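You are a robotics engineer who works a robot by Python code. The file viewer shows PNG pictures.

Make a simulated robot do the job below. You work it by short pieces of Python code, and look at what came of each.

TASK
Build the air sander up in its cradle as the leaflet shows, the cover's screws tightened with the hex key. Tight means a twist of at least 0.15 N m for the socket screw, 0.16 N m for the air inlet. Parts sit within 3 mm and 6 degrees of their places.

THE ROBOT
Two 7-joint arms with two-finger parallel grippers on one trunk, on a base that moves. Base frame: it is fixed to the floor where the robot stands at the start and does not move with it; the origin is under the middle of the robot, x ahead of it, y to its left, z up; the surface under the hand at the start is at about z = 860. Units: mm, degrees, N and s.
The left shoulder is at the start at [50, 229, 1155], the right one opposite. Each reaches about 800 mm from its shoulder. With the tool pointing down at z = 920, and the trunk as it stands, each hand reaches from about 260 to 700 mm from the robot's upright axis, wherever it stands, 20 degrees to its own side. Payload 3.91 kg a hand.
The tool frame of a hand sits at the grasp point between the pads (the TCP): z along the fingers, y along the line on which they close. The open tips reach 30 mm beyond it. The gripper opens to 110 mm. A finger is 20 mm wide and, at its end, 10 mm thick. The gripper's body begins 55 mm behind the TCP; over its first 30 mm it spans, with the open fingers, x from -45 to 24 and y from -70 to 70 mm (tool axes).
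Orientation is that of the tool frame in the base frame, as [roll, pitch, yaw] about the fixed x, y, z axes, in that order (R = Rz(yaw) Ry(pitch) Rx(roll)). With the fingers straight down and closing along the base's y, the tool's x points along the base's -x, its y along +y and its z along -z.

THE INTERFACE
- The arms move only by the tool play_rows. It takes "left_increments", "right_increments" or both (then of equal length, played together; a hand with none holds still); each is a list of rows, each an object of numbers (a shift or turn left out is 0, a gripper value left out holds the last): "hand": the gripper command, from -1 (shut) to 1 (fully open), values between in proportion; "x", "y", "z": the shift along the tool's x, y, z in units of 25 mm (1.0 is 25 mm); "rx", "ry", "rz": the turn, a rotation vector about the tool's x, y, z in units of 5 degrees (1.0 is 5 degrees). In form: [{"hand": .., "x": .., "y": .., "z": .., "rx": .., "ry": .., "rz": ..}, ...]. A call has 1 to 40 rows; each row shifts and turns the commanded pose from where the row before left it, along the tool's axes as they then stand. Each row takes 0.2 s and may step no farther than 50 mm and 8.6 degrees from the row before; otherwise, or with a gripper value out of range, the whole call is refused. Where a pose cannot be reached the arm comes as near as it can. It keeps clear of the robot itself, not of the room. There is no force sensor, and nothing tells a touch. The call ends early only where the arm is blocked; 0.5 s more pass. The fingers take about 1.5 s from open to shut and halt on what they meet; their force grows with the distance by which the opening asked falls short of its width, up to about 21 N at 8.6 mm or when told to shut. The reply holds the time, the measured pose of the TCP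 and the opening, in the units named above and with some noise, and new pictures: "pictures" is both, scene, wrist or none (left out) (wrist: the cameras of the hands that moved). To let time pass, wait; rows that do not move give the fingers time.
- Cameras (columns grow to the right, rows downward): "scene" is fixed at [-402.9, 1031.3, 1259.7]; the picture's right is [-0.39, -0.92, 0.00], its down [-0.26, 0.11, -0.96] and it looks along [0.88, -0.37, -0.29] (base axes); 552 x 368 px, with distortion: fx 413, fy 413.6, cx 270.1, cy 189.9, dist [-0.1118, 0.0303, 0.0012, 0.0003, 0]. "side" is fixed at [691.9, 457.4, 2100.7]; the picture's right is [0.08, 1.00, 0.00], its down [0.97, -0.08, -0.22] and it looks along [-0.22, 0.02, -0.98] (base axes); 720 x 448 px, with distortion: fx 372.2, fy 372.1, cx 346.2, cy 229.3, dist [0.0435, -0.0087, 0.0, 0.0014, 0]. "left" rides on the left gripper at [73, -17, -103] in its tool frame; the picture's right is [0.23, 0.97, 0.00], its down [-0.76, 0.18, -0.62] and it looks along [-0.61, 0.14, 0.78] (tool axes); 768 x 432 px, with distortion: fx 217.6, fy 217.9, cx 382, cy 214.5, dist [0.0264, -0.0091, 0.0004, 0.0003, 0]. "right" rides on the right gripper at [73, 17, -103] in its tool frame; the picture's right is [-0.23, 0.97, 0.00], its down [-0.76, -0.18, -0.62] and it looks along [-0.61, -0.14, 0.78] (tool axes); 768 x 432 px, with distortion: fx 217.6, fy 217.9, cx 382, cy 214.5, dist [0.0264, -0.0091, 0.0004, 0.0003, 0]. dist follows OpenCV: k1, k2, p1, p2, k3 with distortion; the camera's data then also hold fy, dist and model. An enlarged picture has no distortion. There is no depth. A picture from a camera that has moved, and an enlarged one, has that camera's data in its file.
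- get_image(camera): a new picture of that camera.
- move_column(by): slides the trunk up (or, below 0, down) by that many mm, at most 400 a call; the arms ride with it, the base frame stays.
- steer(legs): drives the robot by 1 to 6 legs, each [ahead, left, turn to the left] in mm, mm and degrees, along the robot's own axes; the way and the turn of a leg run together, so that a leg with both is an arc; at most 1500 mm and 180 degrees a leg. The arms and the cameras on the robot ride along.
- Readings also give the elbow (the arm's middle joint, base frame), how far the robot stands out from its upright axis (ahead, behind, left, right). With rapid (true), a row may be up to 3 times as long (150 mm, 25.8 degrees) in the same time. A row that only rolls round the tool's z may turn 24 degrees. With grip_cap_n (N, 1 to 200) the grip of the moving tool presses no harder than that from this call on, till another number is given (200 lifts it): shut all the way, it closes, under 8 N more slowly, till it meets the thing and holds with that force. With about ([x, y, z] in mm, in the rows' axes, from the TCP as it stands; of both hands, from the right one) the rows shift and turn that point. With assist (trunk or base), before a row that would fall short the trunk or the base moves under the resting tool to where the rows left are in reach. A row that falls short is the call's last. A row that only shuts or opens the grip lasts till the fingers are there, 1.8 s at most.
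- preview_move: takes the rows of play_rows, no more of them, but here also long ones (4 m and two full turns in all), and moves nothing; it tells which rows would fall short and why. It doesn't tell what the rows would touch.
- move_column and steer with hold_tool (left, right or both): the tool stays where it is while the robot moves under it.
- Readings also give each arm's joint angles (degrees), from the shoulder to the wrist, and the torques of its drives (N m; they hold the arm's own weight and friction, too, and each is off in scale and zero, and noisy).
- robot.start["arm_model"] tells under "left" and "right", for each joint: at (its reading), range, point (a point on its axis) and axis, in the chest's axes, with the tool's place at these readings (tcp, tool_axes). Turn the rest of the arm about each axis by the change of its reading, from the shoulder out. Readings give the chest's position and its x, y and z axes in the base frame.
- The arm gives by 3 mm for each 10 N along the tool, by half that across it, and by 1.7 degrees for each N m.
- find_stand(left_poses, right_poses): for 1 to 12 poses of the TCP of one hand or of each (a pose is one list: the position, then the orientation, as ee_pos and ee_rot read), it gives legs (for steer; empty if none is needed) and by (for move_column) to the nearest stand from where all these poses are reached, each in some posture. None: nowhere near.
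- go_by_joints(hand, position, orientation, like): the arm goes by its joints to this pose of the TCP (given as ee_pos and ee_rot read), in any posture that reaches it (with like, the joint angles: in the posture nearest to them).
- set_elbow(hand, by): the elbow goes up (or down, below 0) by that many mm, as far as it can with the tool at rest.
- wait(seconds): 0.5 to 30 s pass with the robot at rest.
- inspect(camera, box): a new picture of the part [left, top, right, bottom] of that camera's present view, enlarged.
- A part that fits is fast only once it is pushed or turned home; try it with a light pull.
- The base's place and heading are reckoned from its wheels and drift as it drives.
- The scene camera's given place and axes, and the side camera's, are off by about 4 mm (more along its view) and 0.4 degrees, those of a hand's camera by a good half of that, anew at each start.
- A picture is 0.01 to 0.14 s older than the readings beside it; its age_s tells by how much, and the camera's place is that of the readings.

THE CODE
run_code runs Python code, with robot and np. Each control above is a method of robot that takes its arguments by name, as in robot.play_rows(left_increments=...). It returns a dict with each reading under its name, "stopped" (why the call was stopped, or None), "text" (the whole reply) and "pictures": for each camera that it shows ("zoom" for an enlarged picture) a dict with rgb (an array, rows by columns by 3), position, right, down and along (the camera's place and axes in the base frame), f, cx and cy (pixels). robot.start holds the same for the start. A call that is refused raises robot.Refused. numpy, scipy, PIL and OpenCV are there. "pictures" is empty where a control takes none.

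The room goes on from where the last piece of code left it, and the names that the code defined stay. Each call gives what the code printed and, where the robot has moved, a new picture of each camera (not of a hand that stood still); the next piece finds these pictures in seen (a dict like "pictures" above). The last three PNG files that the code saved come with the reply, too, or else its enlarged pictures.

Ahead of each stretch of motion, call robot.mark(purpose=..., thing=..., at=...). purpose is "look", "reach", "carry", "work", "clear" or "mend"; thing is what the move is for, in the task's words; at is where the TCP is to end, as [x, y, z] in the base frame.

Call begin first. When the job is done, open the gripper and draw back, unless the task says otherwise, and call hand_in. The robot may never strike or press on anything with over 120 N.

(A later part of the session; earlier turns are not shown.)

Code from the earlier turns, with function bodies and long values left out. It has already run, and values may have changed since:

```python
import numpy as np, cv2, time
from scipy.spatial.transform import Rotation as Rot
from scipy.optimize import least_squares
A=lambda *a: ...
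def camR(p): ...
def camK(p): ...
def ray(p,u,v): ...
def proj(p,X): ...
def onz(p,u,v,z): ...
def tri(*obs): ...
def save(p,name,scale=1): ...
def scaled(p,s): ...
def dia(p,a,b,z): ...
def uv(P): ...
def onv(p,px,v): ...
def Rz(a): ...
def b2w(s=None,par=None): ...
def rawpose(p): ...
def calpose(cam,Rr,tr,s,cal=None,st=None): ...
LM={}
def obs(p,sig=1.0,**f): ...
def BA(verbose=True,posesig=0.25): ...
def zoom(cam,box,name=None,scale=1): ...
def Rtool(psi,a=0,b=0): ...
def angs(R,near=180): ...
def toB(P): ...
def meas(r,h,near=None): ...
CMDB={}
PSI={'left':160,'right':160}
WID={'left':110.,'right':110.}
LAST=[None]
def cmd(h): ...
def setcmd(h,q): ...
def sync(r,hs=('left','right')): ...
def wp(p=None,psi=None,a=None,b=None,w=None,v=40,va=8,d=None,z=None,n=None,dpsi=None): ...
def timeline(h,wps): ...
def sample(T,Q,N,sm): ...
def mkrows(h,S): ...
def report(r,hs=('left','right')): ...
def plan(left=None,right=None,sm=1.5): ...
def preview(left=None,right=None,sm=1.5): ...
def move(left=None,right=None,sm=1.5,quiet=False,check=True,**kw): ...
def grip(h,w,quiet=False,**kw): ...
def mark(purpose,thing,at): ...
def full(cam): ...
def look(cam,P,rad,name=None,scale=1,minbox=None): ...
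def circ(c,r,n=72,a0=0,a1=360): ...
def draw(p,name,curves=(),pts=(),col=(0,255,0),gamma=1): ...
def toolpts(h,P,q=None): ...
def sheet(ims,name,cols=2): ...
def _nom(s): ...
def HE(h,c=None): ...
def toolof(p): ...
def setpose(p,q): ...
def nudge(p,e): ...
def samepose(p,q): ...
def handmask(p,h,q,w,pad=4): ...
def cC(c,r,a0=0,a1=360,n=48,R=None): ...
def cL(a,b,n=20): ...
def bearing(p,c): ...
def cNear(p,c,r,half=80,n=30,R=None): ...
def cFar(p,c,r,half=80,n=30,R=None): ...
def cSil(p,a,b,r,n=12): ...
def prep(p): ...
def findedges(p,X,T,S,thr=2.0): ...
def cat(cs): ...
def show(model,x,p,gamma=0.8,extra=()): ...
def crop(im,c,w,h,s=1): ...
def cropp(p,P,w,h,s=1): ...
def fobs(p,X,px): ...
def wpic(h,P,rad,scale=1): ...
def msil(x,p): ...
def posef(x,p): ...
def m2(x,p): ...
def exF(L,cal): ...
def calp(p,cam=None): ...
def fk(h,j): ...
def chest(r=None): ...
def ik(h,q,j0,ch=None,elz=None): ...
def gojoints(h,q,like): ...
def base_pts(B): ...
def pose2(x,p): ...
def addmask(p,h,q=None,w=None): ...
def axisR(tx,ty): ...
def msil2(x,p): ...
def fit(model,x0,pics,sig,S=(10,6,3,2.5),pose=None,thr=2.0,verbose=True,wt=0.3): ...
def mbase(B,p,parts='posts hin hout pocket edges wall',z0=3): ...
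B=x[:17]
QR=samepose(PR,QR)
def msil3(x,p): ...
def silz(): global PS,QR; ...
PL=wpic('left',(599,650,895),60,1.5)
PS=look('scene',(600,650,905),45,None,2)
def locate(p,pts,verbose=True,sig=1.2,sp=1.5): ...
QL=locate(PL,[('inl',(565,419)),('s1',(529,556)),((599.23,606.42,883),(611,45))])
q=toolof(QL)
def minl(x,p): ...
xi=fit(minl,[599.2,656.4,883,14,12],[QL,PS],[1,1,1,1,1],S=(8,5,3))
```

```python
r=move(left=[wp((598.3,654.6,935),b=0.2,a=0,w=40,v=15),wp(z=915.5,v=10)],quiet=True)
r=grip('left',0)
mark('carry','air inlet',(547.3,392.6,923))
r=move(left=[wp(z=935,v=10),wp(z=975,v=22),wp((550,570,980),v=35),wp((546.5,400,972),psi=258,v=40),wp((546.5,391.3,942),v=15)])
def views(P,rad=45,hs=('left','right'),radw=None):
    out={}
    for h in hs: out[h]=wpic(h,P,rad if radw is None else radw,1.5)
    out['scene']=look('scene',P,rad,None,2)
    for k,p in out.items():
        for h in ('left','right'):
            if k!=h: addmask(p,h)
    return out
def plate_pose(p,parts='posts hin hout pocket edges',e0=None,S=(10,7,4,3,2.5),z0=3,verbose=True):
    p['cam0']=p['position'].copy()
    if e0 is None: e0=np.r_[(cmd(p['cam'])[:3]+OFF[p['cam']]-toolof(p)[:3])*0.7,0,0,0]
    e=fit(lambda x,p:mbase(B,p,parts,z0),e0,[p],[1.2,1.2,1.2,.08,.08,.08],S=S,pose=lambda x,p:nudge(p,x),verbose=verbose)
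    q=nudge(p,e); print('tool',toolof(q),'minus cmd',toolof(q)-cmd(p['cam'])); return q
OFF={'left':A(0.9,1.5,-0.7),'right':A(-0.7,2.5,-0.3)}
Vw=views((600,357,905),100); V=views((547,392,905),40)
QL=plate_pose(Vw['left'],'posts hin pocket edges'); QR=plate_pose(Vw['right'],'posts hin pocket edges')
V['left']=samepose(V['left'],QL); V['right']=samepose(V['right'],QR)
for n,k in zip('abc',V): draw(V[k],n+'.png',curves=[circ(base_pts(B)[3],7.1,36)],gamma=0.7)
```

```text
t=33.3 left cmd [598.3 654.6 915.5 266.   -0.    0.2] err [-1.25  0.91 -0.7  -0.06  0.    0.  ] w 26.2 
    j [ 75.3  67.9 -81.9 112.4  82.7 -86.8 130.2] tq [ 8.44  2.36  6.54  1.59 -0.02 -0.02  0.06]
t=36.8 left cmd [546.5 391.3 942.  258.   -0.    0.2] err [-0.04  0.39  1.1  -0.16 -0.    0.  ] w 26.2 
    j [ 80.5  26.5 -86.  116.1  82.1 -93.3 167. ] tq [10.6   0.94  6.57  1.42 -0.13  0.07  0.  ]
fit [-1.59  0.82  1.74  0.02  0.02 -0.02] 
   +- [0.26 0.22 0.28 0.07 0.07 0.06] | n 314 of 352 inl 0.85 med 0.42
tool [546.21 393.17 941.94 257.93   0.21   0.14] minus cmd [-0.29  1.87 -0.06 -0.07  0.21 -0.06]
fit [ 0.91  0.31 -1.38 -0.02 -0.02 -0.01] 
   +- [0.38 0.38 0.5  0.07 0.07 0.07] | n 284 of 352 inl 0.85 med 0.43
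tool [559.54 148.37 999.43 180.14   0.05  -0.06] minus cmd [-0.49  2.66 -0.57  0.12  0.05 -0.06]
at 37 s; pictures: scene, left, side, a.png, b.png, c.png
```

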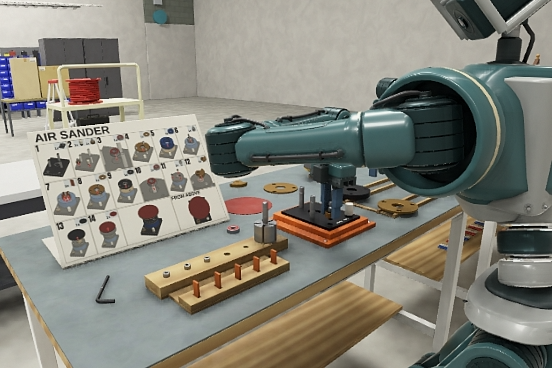

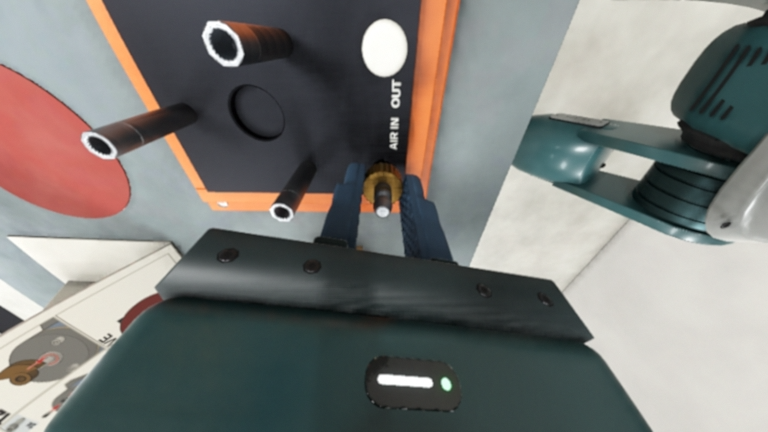

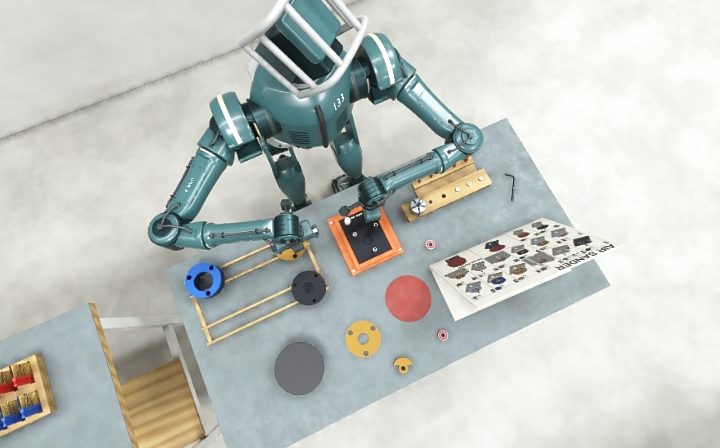

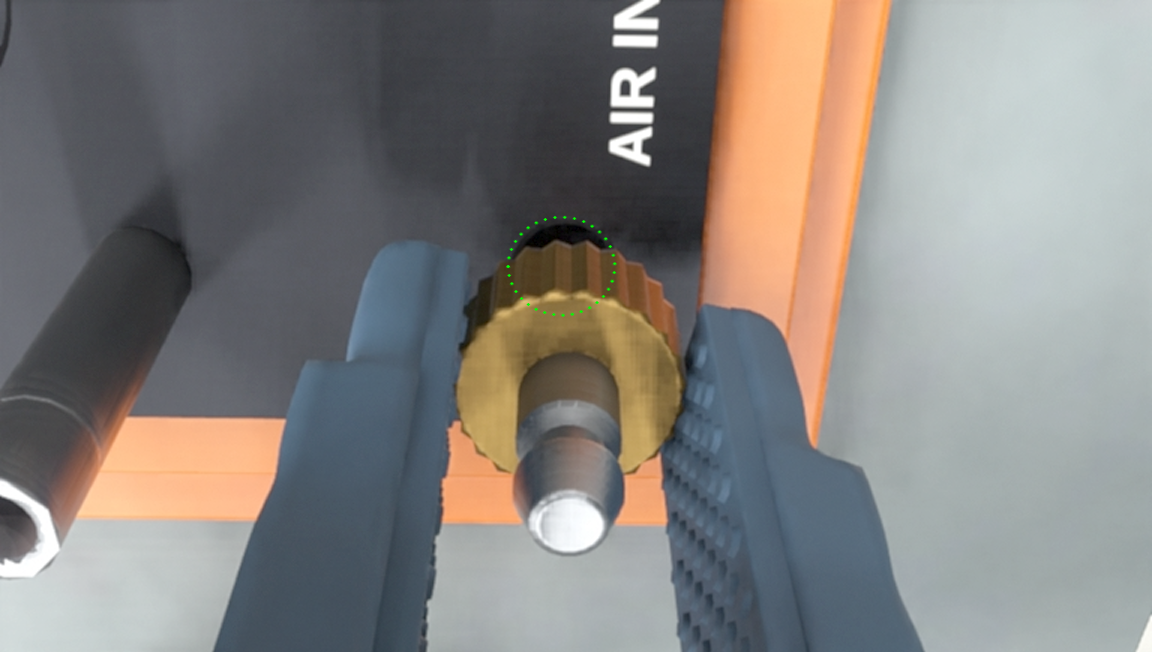

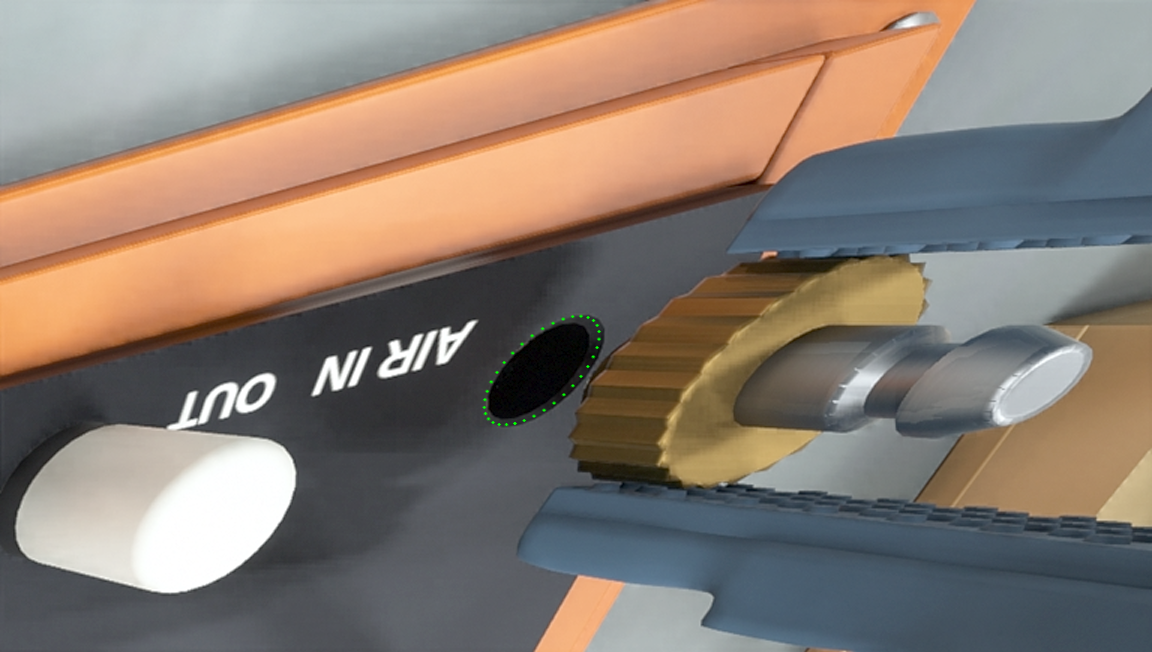

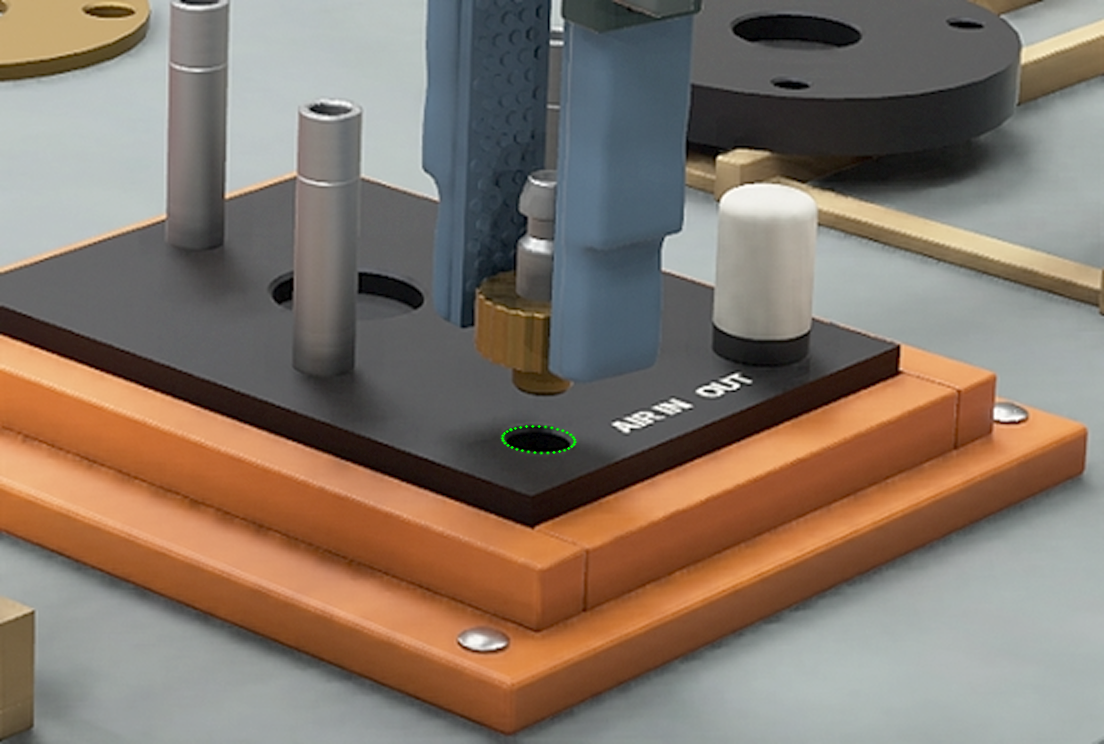

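```python
print('top',tri((V['left'],567,522),(V['right'],1044,383)),tri((V['left'],567,522),(V['right'],1044,383),(V['scene'],545,177)))
def minl2(x,p):
    c=A(x[:3]); R=axisR(x[3],x[4]); ax=R[:,2]
    cs=[cNear(p,c,13.3,70,R=R),cC(c+ax*12,13.2,R=R)]+cSil(p,c+ax*13,c+ax*21,5.9)
    if p['cam']=='scene': cs+=cSil(p,c-ax*4.5,c-ax*(x[5]-1),x[6])+[cNear(p,c-ax*x[5],x[6]-0.7,50,R=R)]
    else: cs+=[cC(c+ax*35.7,4.1,R=R)]
    return cs
xi=fit(minl2,[546.2,393.1,909.8,0,0,8.5,6],list(V.values()),[1,1,1,.7,.7,2,1],S=(8,5,3))
sheet([crop(show(minl2,xi,p,0.8),proj(p,xi[:3]+[0,0,12]),500,400,1) for p in V.values()],'a.png',3); print(base_pts(B)[3])
```

```text
top (array([546.69, 392.49, 946.44]), [0.08, 0.08]) (array([547.01, 393.55, 945.61]), [0.49, 0.05, 0.44])
fit [546.41 393.28 909.94  -0.1    0.06   7.59   5.89] 
   +- [0.15 0.18 0.17 0.29 0.27 0.24 0.26] | n 249 of 456 inl 0.57 med 0.84
[547.32 392.59 890.64]
at 37 s; pictures: a.png
```

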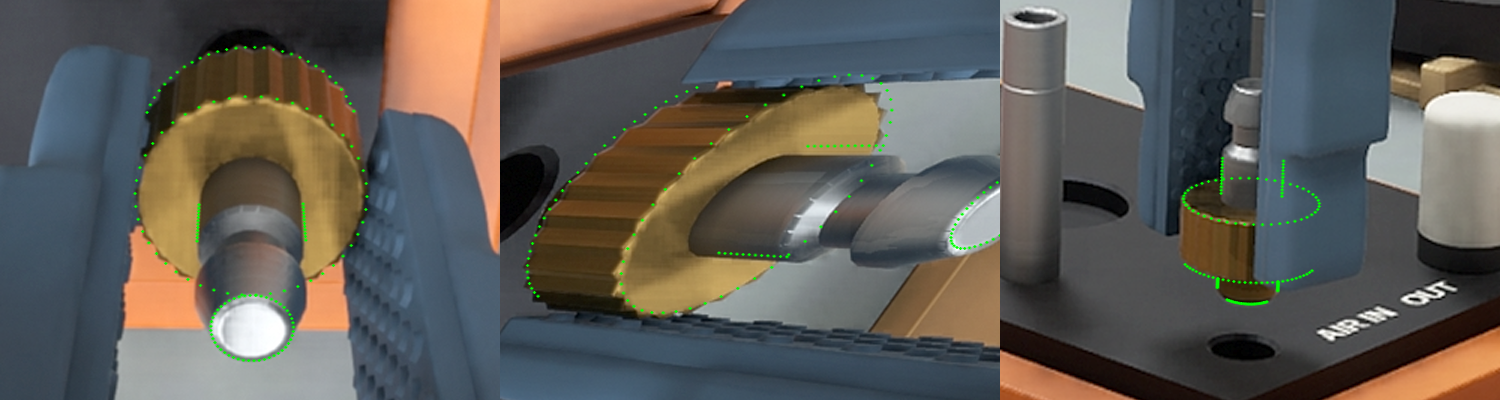

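```python
r=move(left=[wp(d=(0.8,-0.5,-7),v=7),wp(d=(0,0,-8.5),v=3)])
def inl_z(z0):
    global V
    V2=views((547,392,905),40,hs=('right',)); V2['right']=samepose(V2['right'],QR); addmask(V2['right'],'left')
    m=lambda x,p:minl2(np.r_[x,0,0,8,5.9],p)[:4]+([cC(A(x)+[0,0,35.7],4.1)] if p['cam']!='scene' else [])
    x=fit(m,[547.3,392.6,z0],list(V2.values()),[.3,.3,3],S=(14,8,5,3))
    sheet([crop(show(m,x,p,0.8),proj(p,x[:3]+[0,0,12]),600,400,1) for p in V2.values()],'a.png',2); print('gap',x[2]-B[2]); return x
inl_z(meas(r,'left')[2]-33)
```

```text
t=38.3 left cmd [547.3 390.8 926.5 258.   -0.    0.2] err [ 0.03  0.05  3.   -0.16 -0.    0.  ] w 26.2 
    j [ 79.   26.5 -87.2 115.7  80.1 -92.2 166.7] tq [ 8.59  0.68  5.24  1.64 -0.2   0.18  0.12]
fit [547.34 392.64 896.14] 
   +- [0.09 0.15 0.13] | n 116 of 252 inl 0.59 med 0.76
gap 5.502937844756275
at 38 s; pictures: scene, left, side, a.png
```

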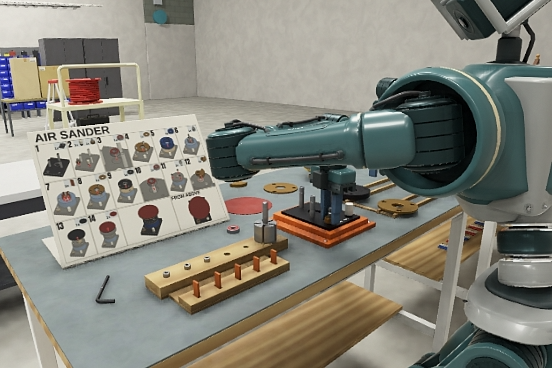

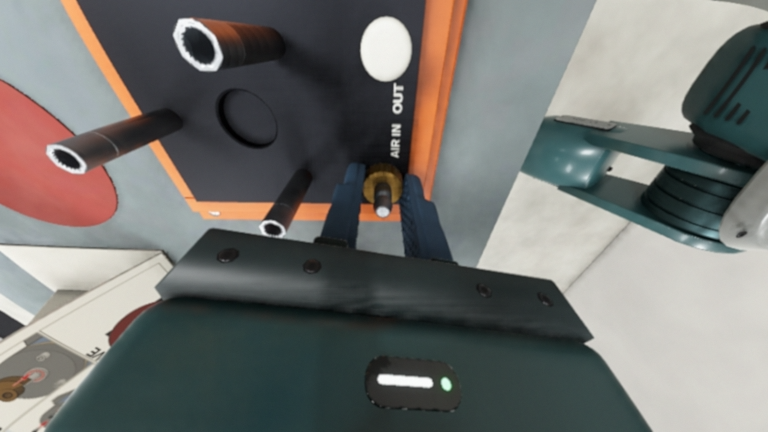

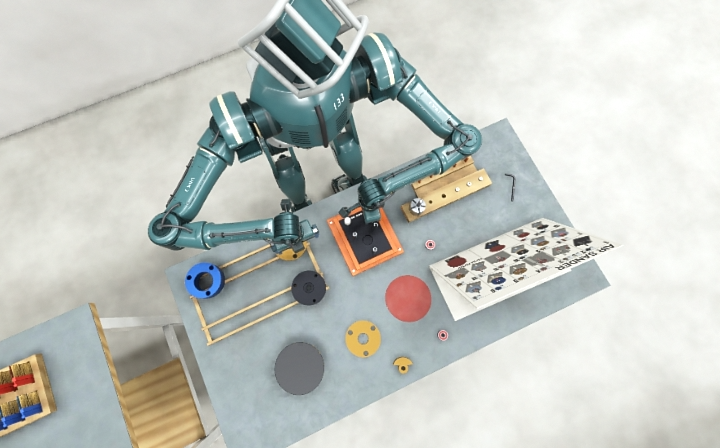

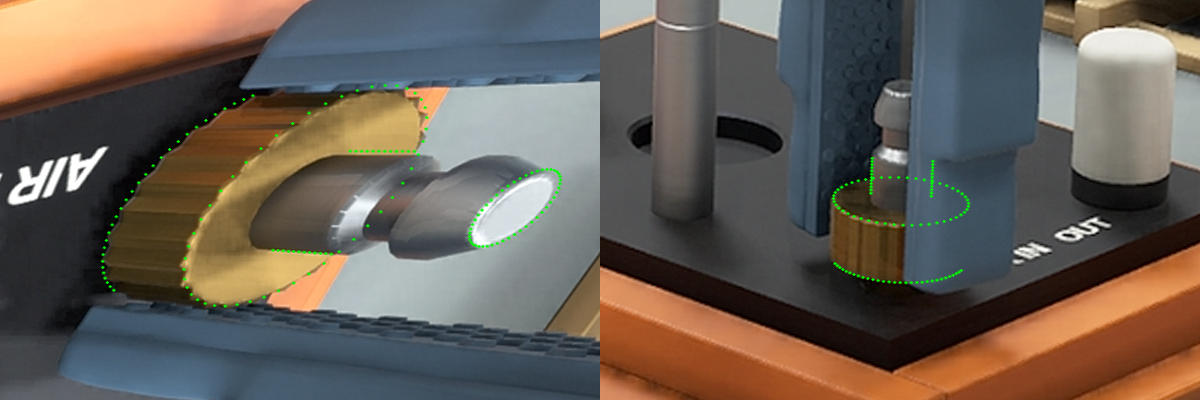

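```python
def rows_do(h,rows,quiet=False,**kw):
    for i in range(0,len(rows),40):
        rr=rows[i:i+40]
        pv=robot.preview_move(**{h+'_increments':rr})
        if 'every row is in reach' not in pv['text']: raise RuntimeError('preview: '+pv['text'])
        r=robot.play_rows(**{h+'_increments':rr},**kw); LAST[0]=r
        R,p=CMDB[h]
        for w in rr:
            p=p+R@A([w.get(k,0) for k in 'xyz'])*25; R=R@Rot.from_rotvec(np.radians(A([w.get(k,0) for k in('rx','ry','rz')])*5)).as_matrix()
            CMDB[h]=(R,p); PSI[h]=cmd(h)[3]
            if 'hand' in w: WID[h]=55*(w['hand']+1)
        if r.get('stopped'): report(r,[h]); raise RuntimeError('stopped')
    if not quiet: report(r,[h])
    return r
def rollrows(deg,step=20):
    n=int(np.ceil(abs(deg)/step)); 
    if n>=4:
        w=np.r_[0.5,np.ones(n-1),0.5]; return [{'rz':float(deg*x/w.sum()/5)} for x in w]
    return [{'rz':deg/n/5}]*n
mark('work','air inlet',(547.3,392.6,923))
r=rows_do('left',rollrows(180,18))
inl_z(meas(r,'left')[2]-33)
```

```text
t=40.9 left cmd [547.3 390.8 926.5  78.   -0.   -0.2] err [-0.67  0.19  1.6  -0.16  0.    0.2 ] w 26.2 
    j [ 85.3  26.3 -94.2 115.4  83.5 -86.2 -12.8] tq [10.61  0.08  6.05  0.93 -0.41  0.43  0.03]
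fit [547.49 392.61 895.52] 
   +- [0.09 0.15 0.13] | n 125 of 252 inl 0.55 med 0.85
gap 4.875834486996382
at 41 s; pictures: scene, left, side, a.png
```

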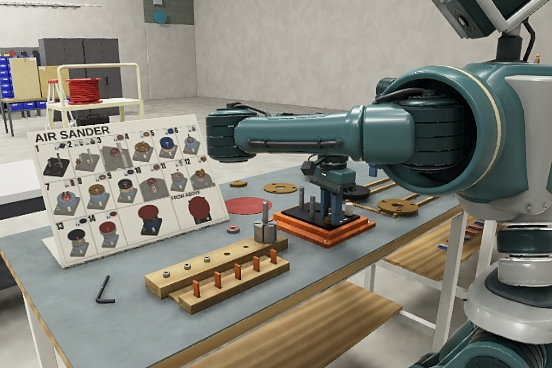

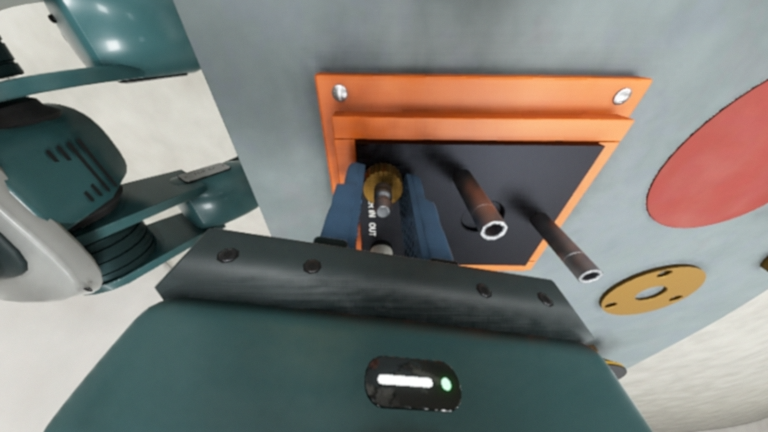

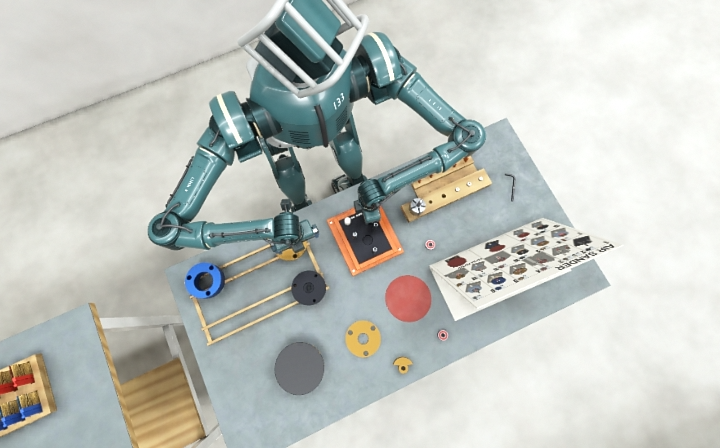

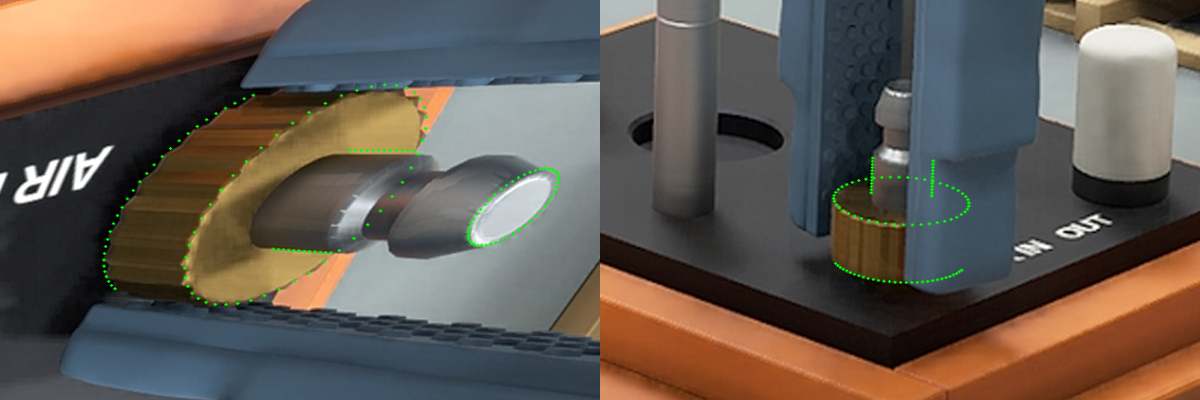

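```python
def hrow(w): return {'hand':float(w/55-1)}
r=rows_do('left',[{'z':0.6/25}]+rollrows(150,20))
g=inl_z(895)[2]-B[2]
for k in range(3):
    if g<1.45: break
    r=rows_do('left',[hrow(38)]+rollrows(-326,23)+[hrow(0),{'z':1.0/25}]+rollrows(326,22))
    g=inl_z(B[2]+g-1.2)[2]-B[2]
```

```text
t=43.3 left cmd [547.3  390.8  925.9  -72.     0.1    0.17] err [ 0.35  0.36  0.8  -0.36  0.1  -0.07] w 26.2 
    j [  89.5   26.1  -98.5  115.6   85.7  -82.1 -162.6] tq [10.11  0.26  5.76  1.21  0.03  0.14  0.01]
fit [547.55 392.6  894.89] 
   +- [0.14 0.14 0.11] | n 108 of 252 inl 0.56 med 0.83
gap 4.252817833025006
t=51.5 left cmd [547.31 390.8  924.9  -72.     0.1    0.17] err [-0.19  0.66  0.3  -0.06 -0.1  -0.17] w 26.0 
    j [  91.    25.8  -99.3  115.5   87.   -81.6 -162.3] tq [11.47  0.62  6.99  0.63 -0.59  0.57  0.  ]
fit [547.6  392.64 893.79] 
   +- [0.13 0.13 0.1 ] | n 105 of 252 inl 0.60 med 0.76
gap 3.153910289151213
t=60.0 left cmd [547.31 390.8  923.9  -72.     0.1    0.17] err [-0.31  0.91 -0.1   0.04 -0.1  -0.07] w 25.6 
    j [  89.1   25.8  -98.9  115.3   85.2  -82.  -162.1] tq [11.43  0.79  7.6   1.39 -0.08  0.02  0.1 ]
fit [547.66 392.71 892.74] 
   +- [0.13 0.13 0.11] | n 110 of 252 inl 0.63 med 0.81
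gap 2.1044943783689405
t=68.9 left cmd [547.31 390.8  922.9  -72.     0.1    0.17] err [-0.76  1.18 -0.   -0.06 -0.1  -0.17] w 25.6 
    j [  87.4   25.9  -98.2  115.1   83.9  -82.6 -162.4] tq [11.31  0.61  7.31  1.39 -0.04 -0.07  0.1 ]
fit [547.57 392.67 891.58] 
   +- [0.12 0.14 0.11] | n 109 of 252 inl 0.61 med 0.69
gap 0.9370950395891668
at 69 s; pictures: scene, left, side, a.png
```

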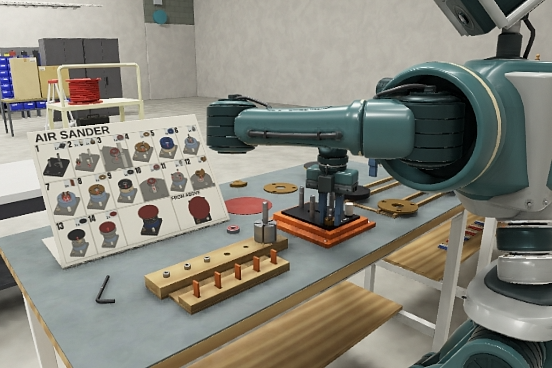

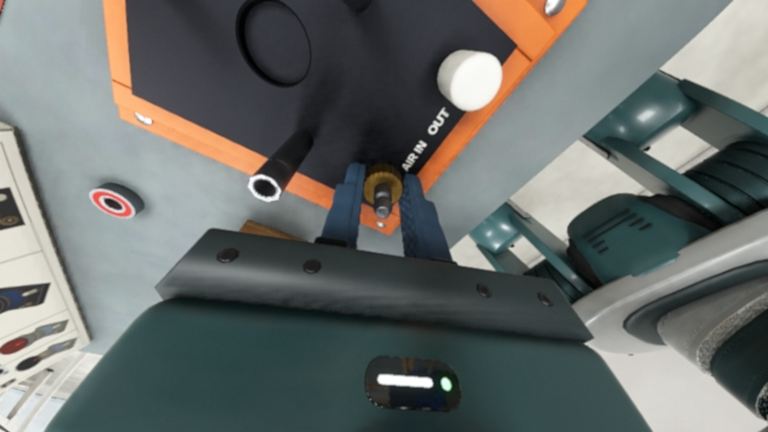

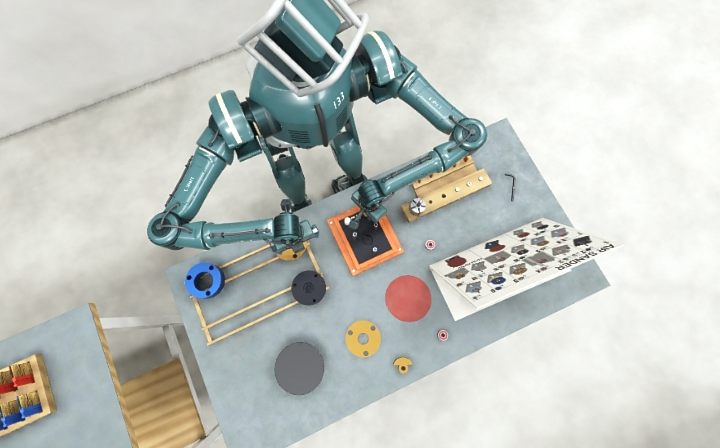

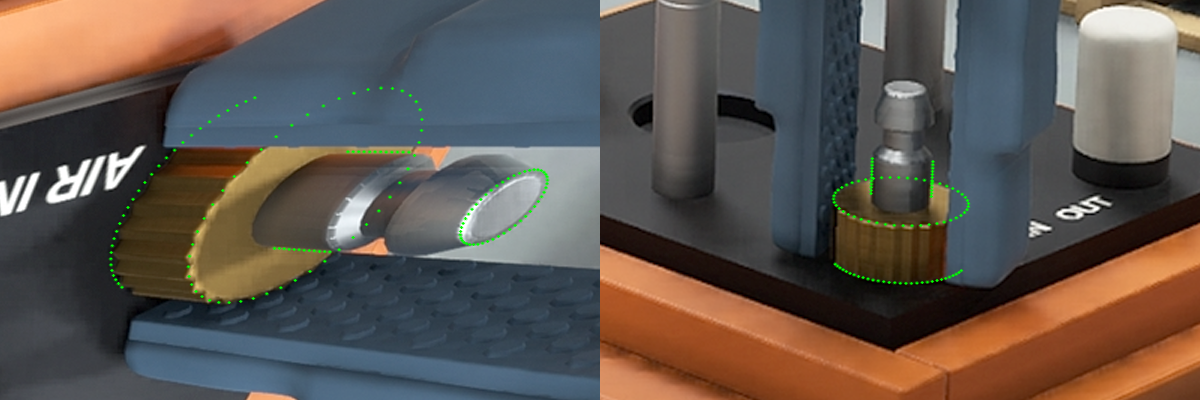

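```python
r=rows_do('left',[hrow(38)]+rollrows(-326,23)+[hrow(0),{'z':0.7/25}]+rollrows(170,20))
tot=170
while tot<320:
    r=rows_do('left',rollrows(25,13),quiet=True); tot+=25
    t7=r['left_joint torques'][6]; print(tot,t7,(meas(r,'left')-cmd('left')),r['left_width'])
    if t7<-0.2: break
g=inl_z(B[2]+0.2)[2]-B[2]
```

```text
t=76.7 left cmd [547.31 390.8  922.2   84.    -0.02  -0.2 ] err [-0.85  1.53  1.2   0.44 -0.08  0.2 ] w 26.2 
    j [ 81.1  26.5 -91.9 115.1  80.3 -88.   -6.8] tq [ 9.3   0.59  5.92  1.48 -0.11  0.12 -0.12]
195 -0.23 [-0.85  1.53  0.4   0.64 -0.17  0.19] 26.1
fit [547.46 392.75 891.17] 
   +- [0.09 0.22 0.2 ] | n 107 of 252 inl 0.52 med 0.96
gap 0.5340550910227648
at 78 s; pictures: scene, left, side, a.png
```

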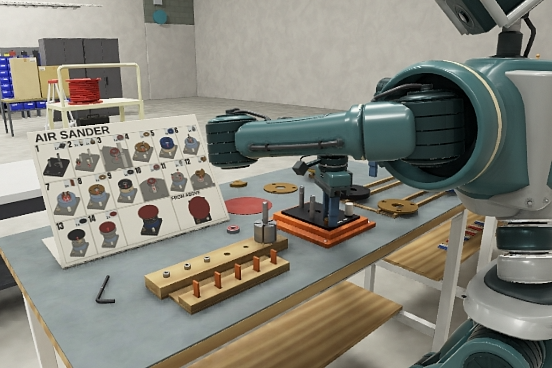

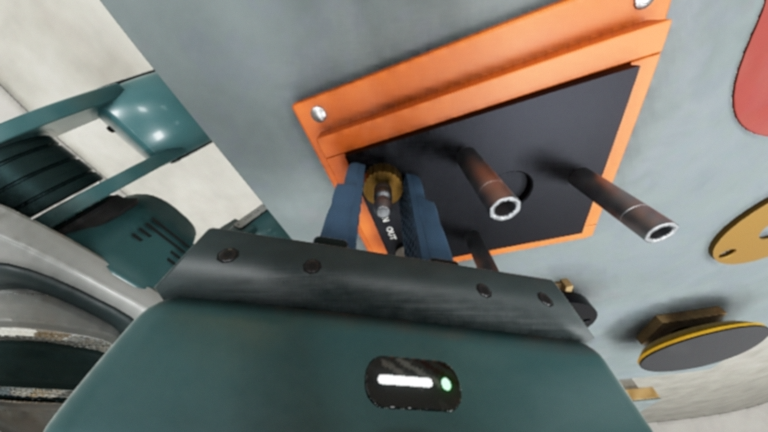

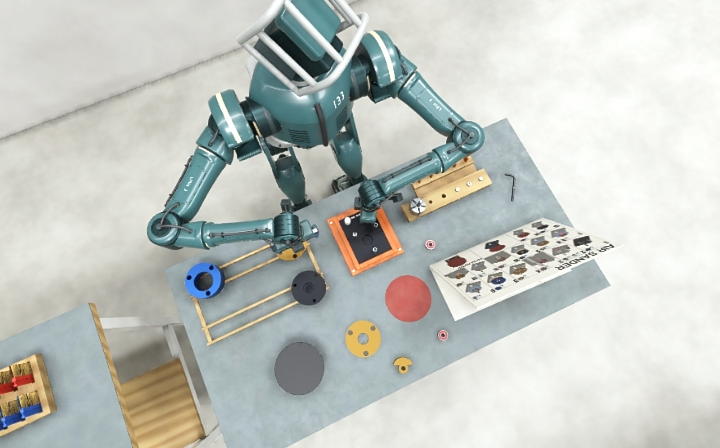

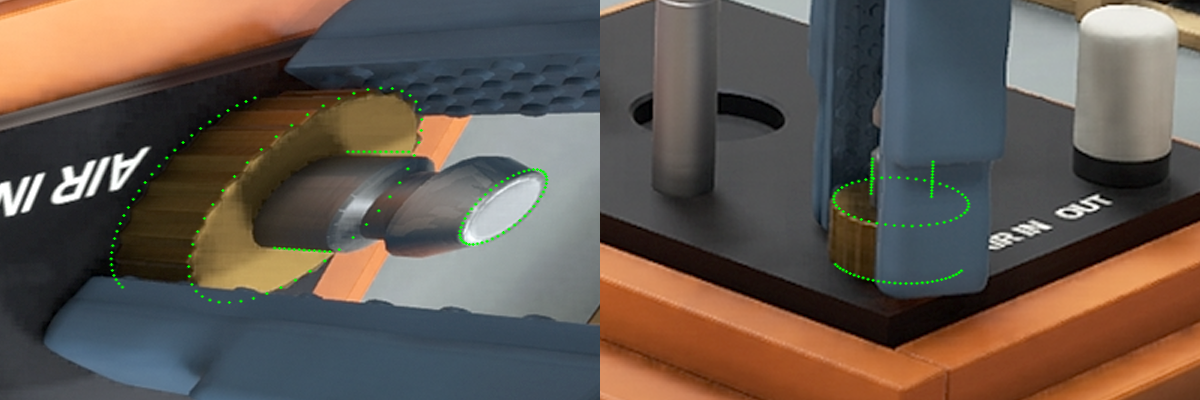

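```python
K1=zoom('left',[320,150,448,222]); r=rows_do('left',rollrows(7,3.5)); K2=zoom('left',[320,150,448,222])
sheet([crop(K1['rgb'],(380,220),330,330,2),crop(K2['rgb'],(380,220),330,330,2)],'a.png')
```

```text
t=78.2 left cmd [547.31 390.8  922.2   52.     0.09  -0.18] err [-1.45  1.63  0.6   0.34 -0.19 -0.02] w 26.3 
    j [ 81.9  26.5 -93.  115.3  80.5 -86.9 -38.5] tq [10.96  0.61  6.39  2.22 -0.1   0.05 -0.15]
at 78 s; pictures: scene, left, side, a.png
```

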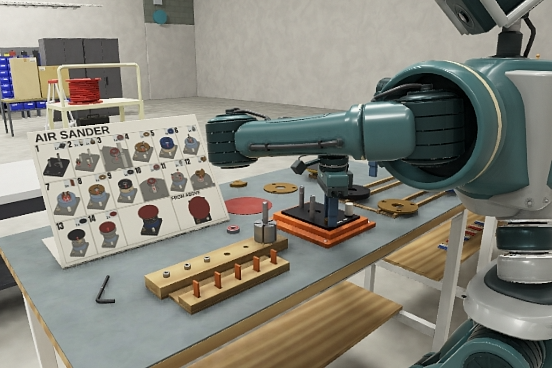

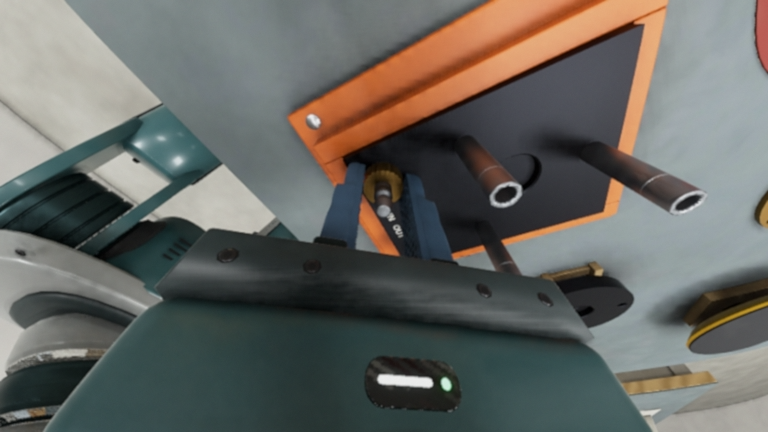

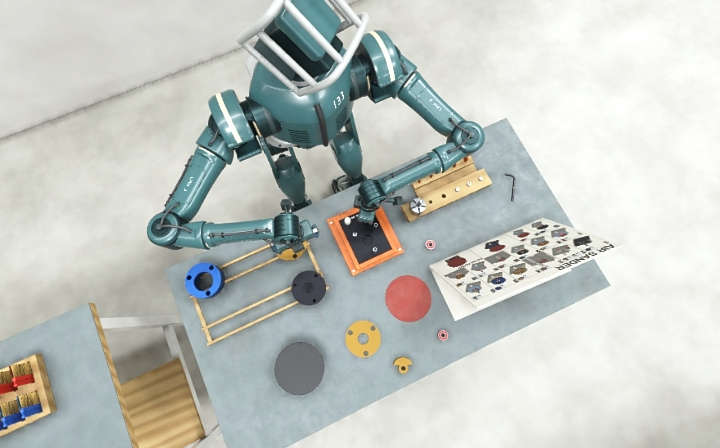

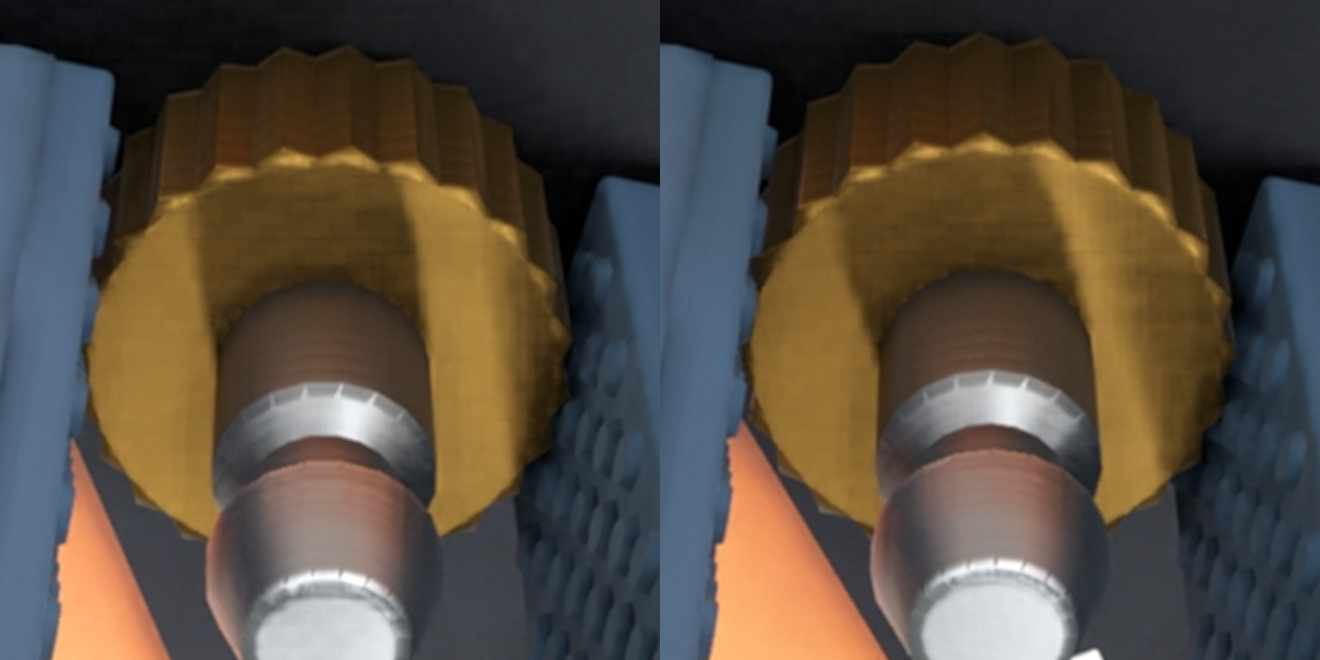

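```python
mark('clear','air inlet',(547,392,985))
r=move(left=[wp(w=40,n=2),wp(n=1),wp(z=985,v=25)],sm=1,quiet=True)
mark('reach','bearing',(727.5,542.5,895))
r=move(left=[wp((660,490,1015),psi=130,a=0,b=0,w=48),wp((726.7,541,985),psi=180),wp((726.7,541,925),v=22)])
PL=wpic('left',(727,542,865),45,1.5); PS=look('scene',(727,542,875),40,None,2); PS2=look('scene',(629,357,895),30,None,2)
def mbear(x,p):
    c=A(x[:3]); return [cC(c,x[3]),cC(c,x[4],n=36),cC(c,x[5],n=30),cNear(p,c-[0,0,x[6]],x[3],70)]
xb=fit(mbear,[727.5,542.5,869,16,13.3,8.8,10],[PS],[.1,.1,1,1,1,1,1],S=(6,4,3))
mp=lambda x,p:[cFar(p,B[:3]-[0,0,x[0]],x[1],50)]
xp=fit(mp,[6,16.3],[PS2],[2,.1],S=(10,5,3))
sheet([crop(show(mbear,xb,PS),proj(PS,xb[:3]),500,350),crop(show(mp,xp,PS2,0.45),proj(PS2,B[:3]),500,350)],'a.png'); draw(PL,'b.png',[cat(mbear(xb,PL))[0]])
```

```text
t=85.2 left cmd [726.7 541.  925.  180.   -0.    0. ] err [-0.93 -0.24  0.3  -0.16  0.2  -0.1 ] w 48.0 
    j [ 84.2  35.8 -90.9  80.2  86.1 -85.2  44.3] tq [13.28  1.51  6.73  0.9   0.04  0.03  0.01]
numpy/_core/fromnumeric.py:3860: RuntimeWarning: Mean of empty slice.
  return _methods._mean(a, axis=axis, dtype=dtype,
numpy/_core/_methods.py:144: RuntimeWarning: invalid value encountered in scalar divide
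  ret = ret.dtype.type(ret / rcount)
fit [727.5 542.5 869.   16.   13.3   8.8  10. ] 
   +- [0.1 0.1 1.  1.  1.  1.  1. ] | n 0 of 144 inl nan med nan
fit [ 5.91 16.3 ] 
   +- [0.22 0.1 ] | n 15 of 30 inl 1.00 med 0.12
at 86 s; pictures: scene, left, side, a.png, b.png
```

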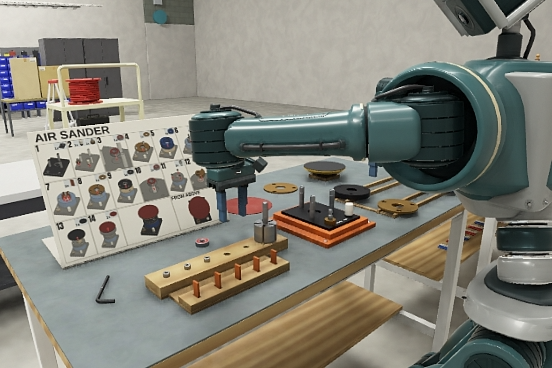

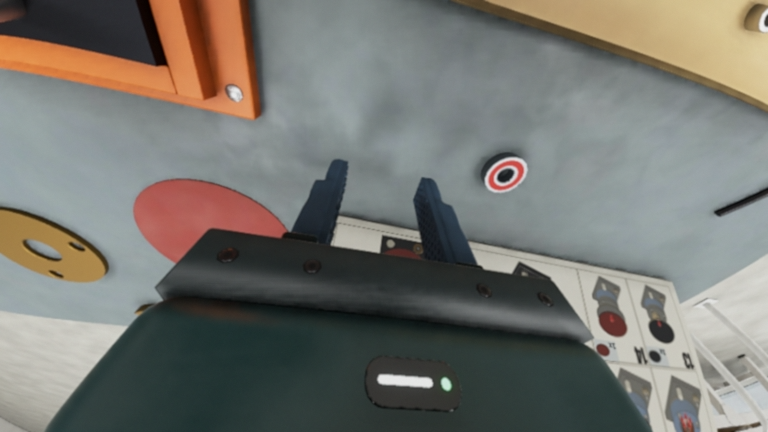

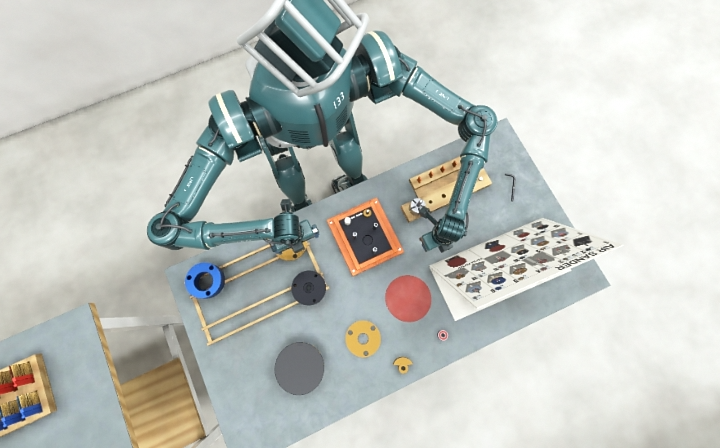

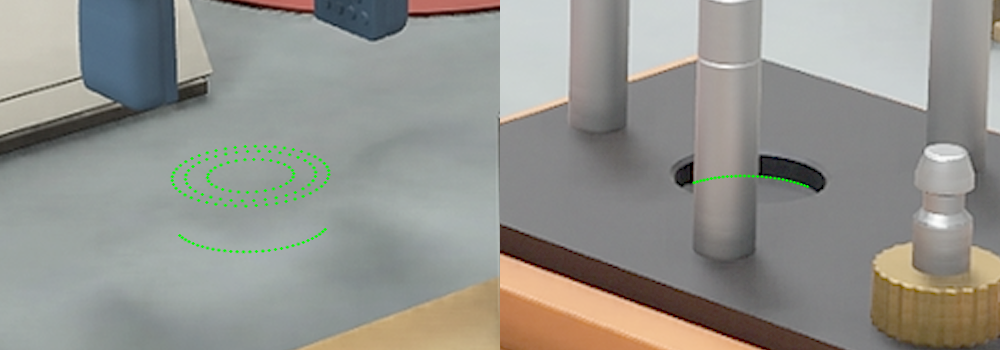

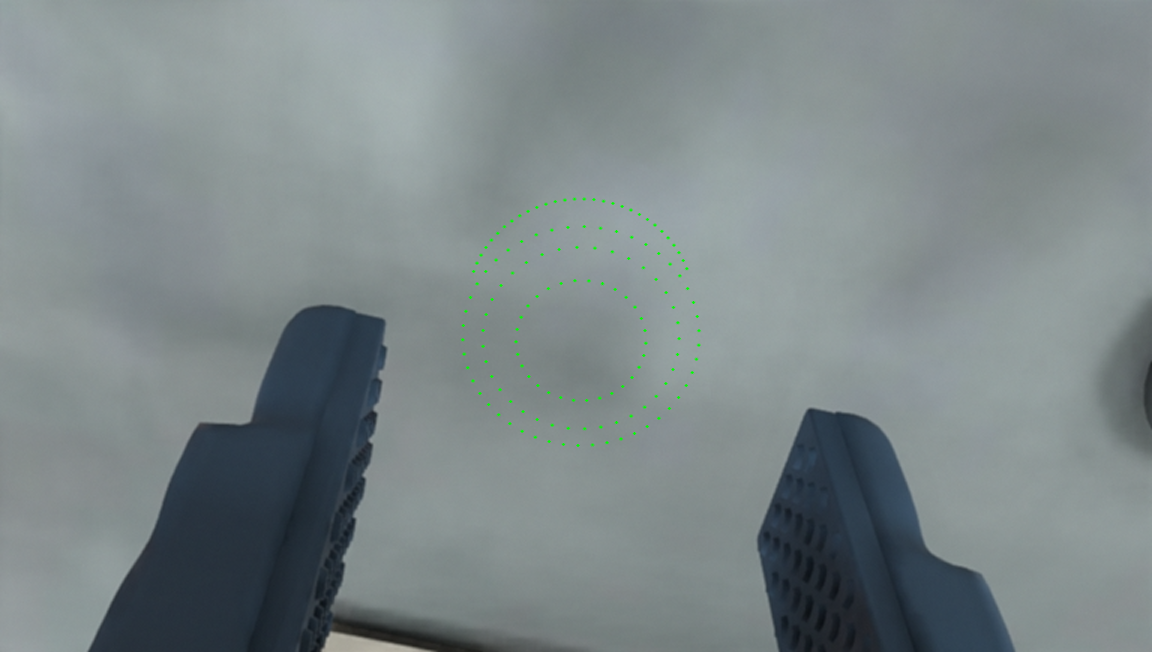

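```python
fl=full('left'); fs=full('scene'); Xb,e=tri((fl,506,174),(fs,202,241)); print(Xb,e)
PL=wpic('left',Xb,45,1.5); PS=look('scene',Xb,40,None,2)
PLw=wpic('left',(690,440,875),80,1.5)
xb=fit(mbear,np.r_[onz(fl,506,174,869),16,13.3,8.8,10],[PL],[3,3,.01,.3,.3,.3,.1],S=(20,10,5,3))
xb=fit(mbear,xb,[PL,PS],[3,3,2,1,1,1,1],S=(10,6,4,3))
sheet([crop(show(mbear,xb,p),proj(p,xb[:3]),500,350) for p in (PL,PS)],'a.png'); print(toolof(PL)-cmd('left'))
```

```text
[714.18 641.81 868.08] [0.5, 0.5]
fit [715.   641.39 869.    15.87  13.3    9.02  10.01] 
   +- [0.07 0.08 0.01 0.08 0.09 0.09 0.09] | n 144 of 144 inl 0.87 med 0.34
fit [714.98 641.34 869.06  15.8   13.29   9.03  10.12] 
   +- [0.07 0.07 0.09 0.08 0.08 0.09 0.16] | n 288 of 288 inl 0.87 med 0.35
[ 0.78  1.72 -0.46 -0.29  0.22 -0.07]
at 86 s; pictures: a.png
```

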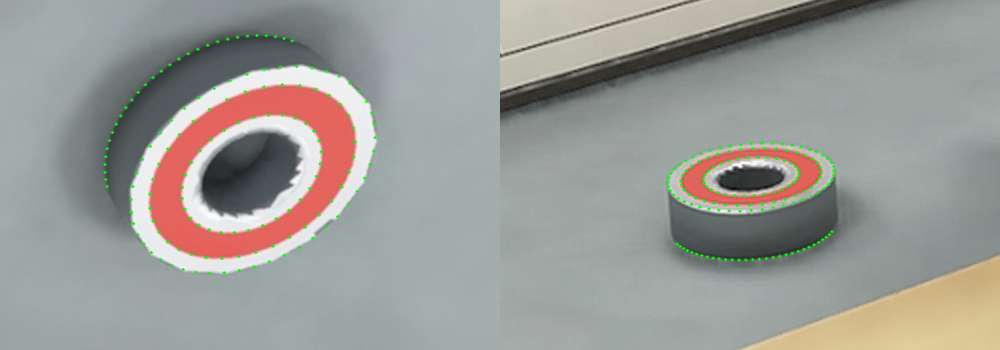

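```python
def tipcheck(h,q,name='a.png',cam='scene'):
    w=LAST[0][h+'_width']; p=look(cam,toolpts(h,(0,0,25),q),40,None,2)
    def m(x,p):
        qq=q+np.r_[x,0,0,0]; R=Rtool(*qq[3:]); d=R.T@(p['position']-qq[:3]); s=-np.sign(d[1]); y=s*(w/2+0.85); sx=np.sign(d[0])
        T=lambda *a: toolpts(h,a,qq)
        return [cL(T(-8,y,30),T(8,y,30),20),cL(T(-sx*10,y,5),T(-sx*10,y,28),20),cL(T(sx*10,-y,5),T(sx*10,-y,28),20)]
    x=fit(m,[0,0,0],[p],[.3,.3,2],S=(8,5,3))
    save(crop(show(m,x,p),proj(p,toolpts(h,(0,0,25),q)),500,300,2),name); return x
tipcheck('left',toolof(PL))
```

```text
fit [-0.15 -0.19  0.1 ] 
   +- [0.25 0.21 0.22] | n 60 of 60 inl 0.67 med 0.21
at 86 s; pictures: a.png
```

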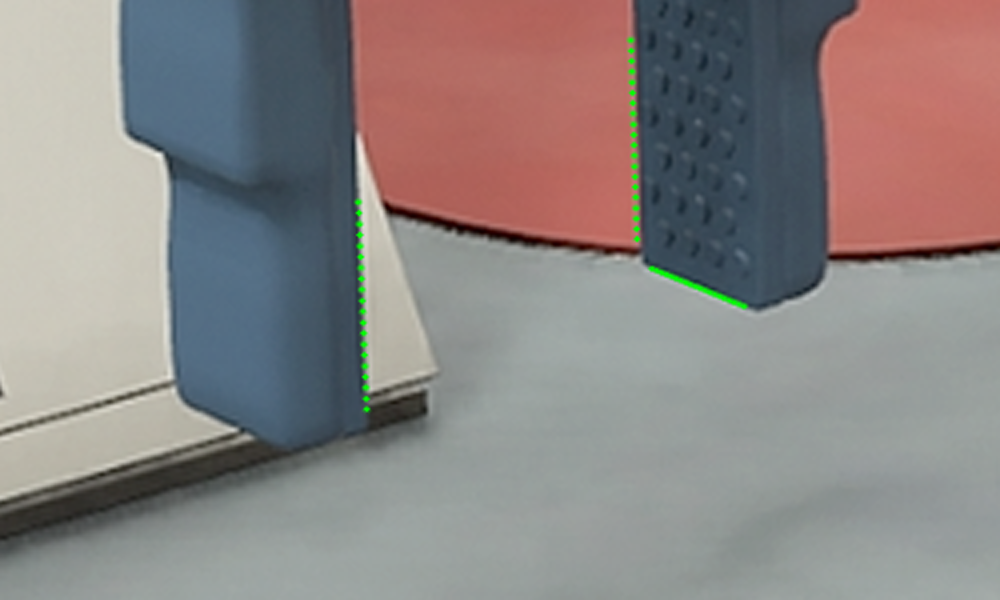

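```python
mark('reach','bearing',(715,641.3,895.4))
r=move(left=[wp((714.2,639.6,920),a=-0.15,v=25),wp(z=895.9,v=8)])
def bear_rel(h,guess,name='a.png',scene=True):
    P=wpic(h,guess,35,1.5); pics=[P]
    if scene: S=look('scene',guess,35,None,2); addmask(S,h); pics.append(S)
    m=lambda x,p:mbear(np.r_[x[:3],15.8,13.3,9.03,10.1],p)[1:3]+([mbear(np.r_[x[:3],15.8,13.3,9.03,10.1],p)[3]] if p['cam']=='scene' else [mbear(np.r_[x[:3],15.8,13.3,9.03,10.1],p)[0]])
    ps=lambda x,p:nudge(p,np.r_[x[3:6],0,0,0]) if p['cam']==h else p
    x=fit(m,np.r_[guess,0,0,0],pics,[.3,.3,.3,3,3,3],S=(16,8,4,3),pose=ps)
    q=toolof(ps(x,P)); print('tool',q,'-cmd',q-cmd(h),'bearing in tool',Rtool(*q[3:]).T@(x[:3]-q[:3]))
    sheet([crop(show(m,x,ps(x,p)),proj(p,x[:3]),600,400) for p in pics],name); return x,q
x,q=bear_rel('left',xb[:3])
```

```text
t=87.7 left cmd [714.2  639.6  895.9  180.    -0.15   0.  ] err [ 0.39  0.99 -0.7  -0.16  0.25 -0.1 ] w 48.0 
    j [ 81.6  48.3 -91.2  82.   85.5 -82.   33.8] tq [11.84  1.83  6.77  1.51 -0.06 -0.01  0.07]
fit [714.95 641.36 869.     0.08   0.51  -1.09] 
   +- [0.24 0.19 0.14 0.34 0.21 0.44] | n 198 of 210 inl 0.91 med 0.18
tool [714.83 641.01 894.39 179.75   0.12  -0.1 ] -cmd [ 0.63  1.41 -1.51 -0.25  0.27 -0.1 ] bearing in tool [-0.18  0.3  25.39]
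at 88 s; pictures: scene, left, side, a.png
```

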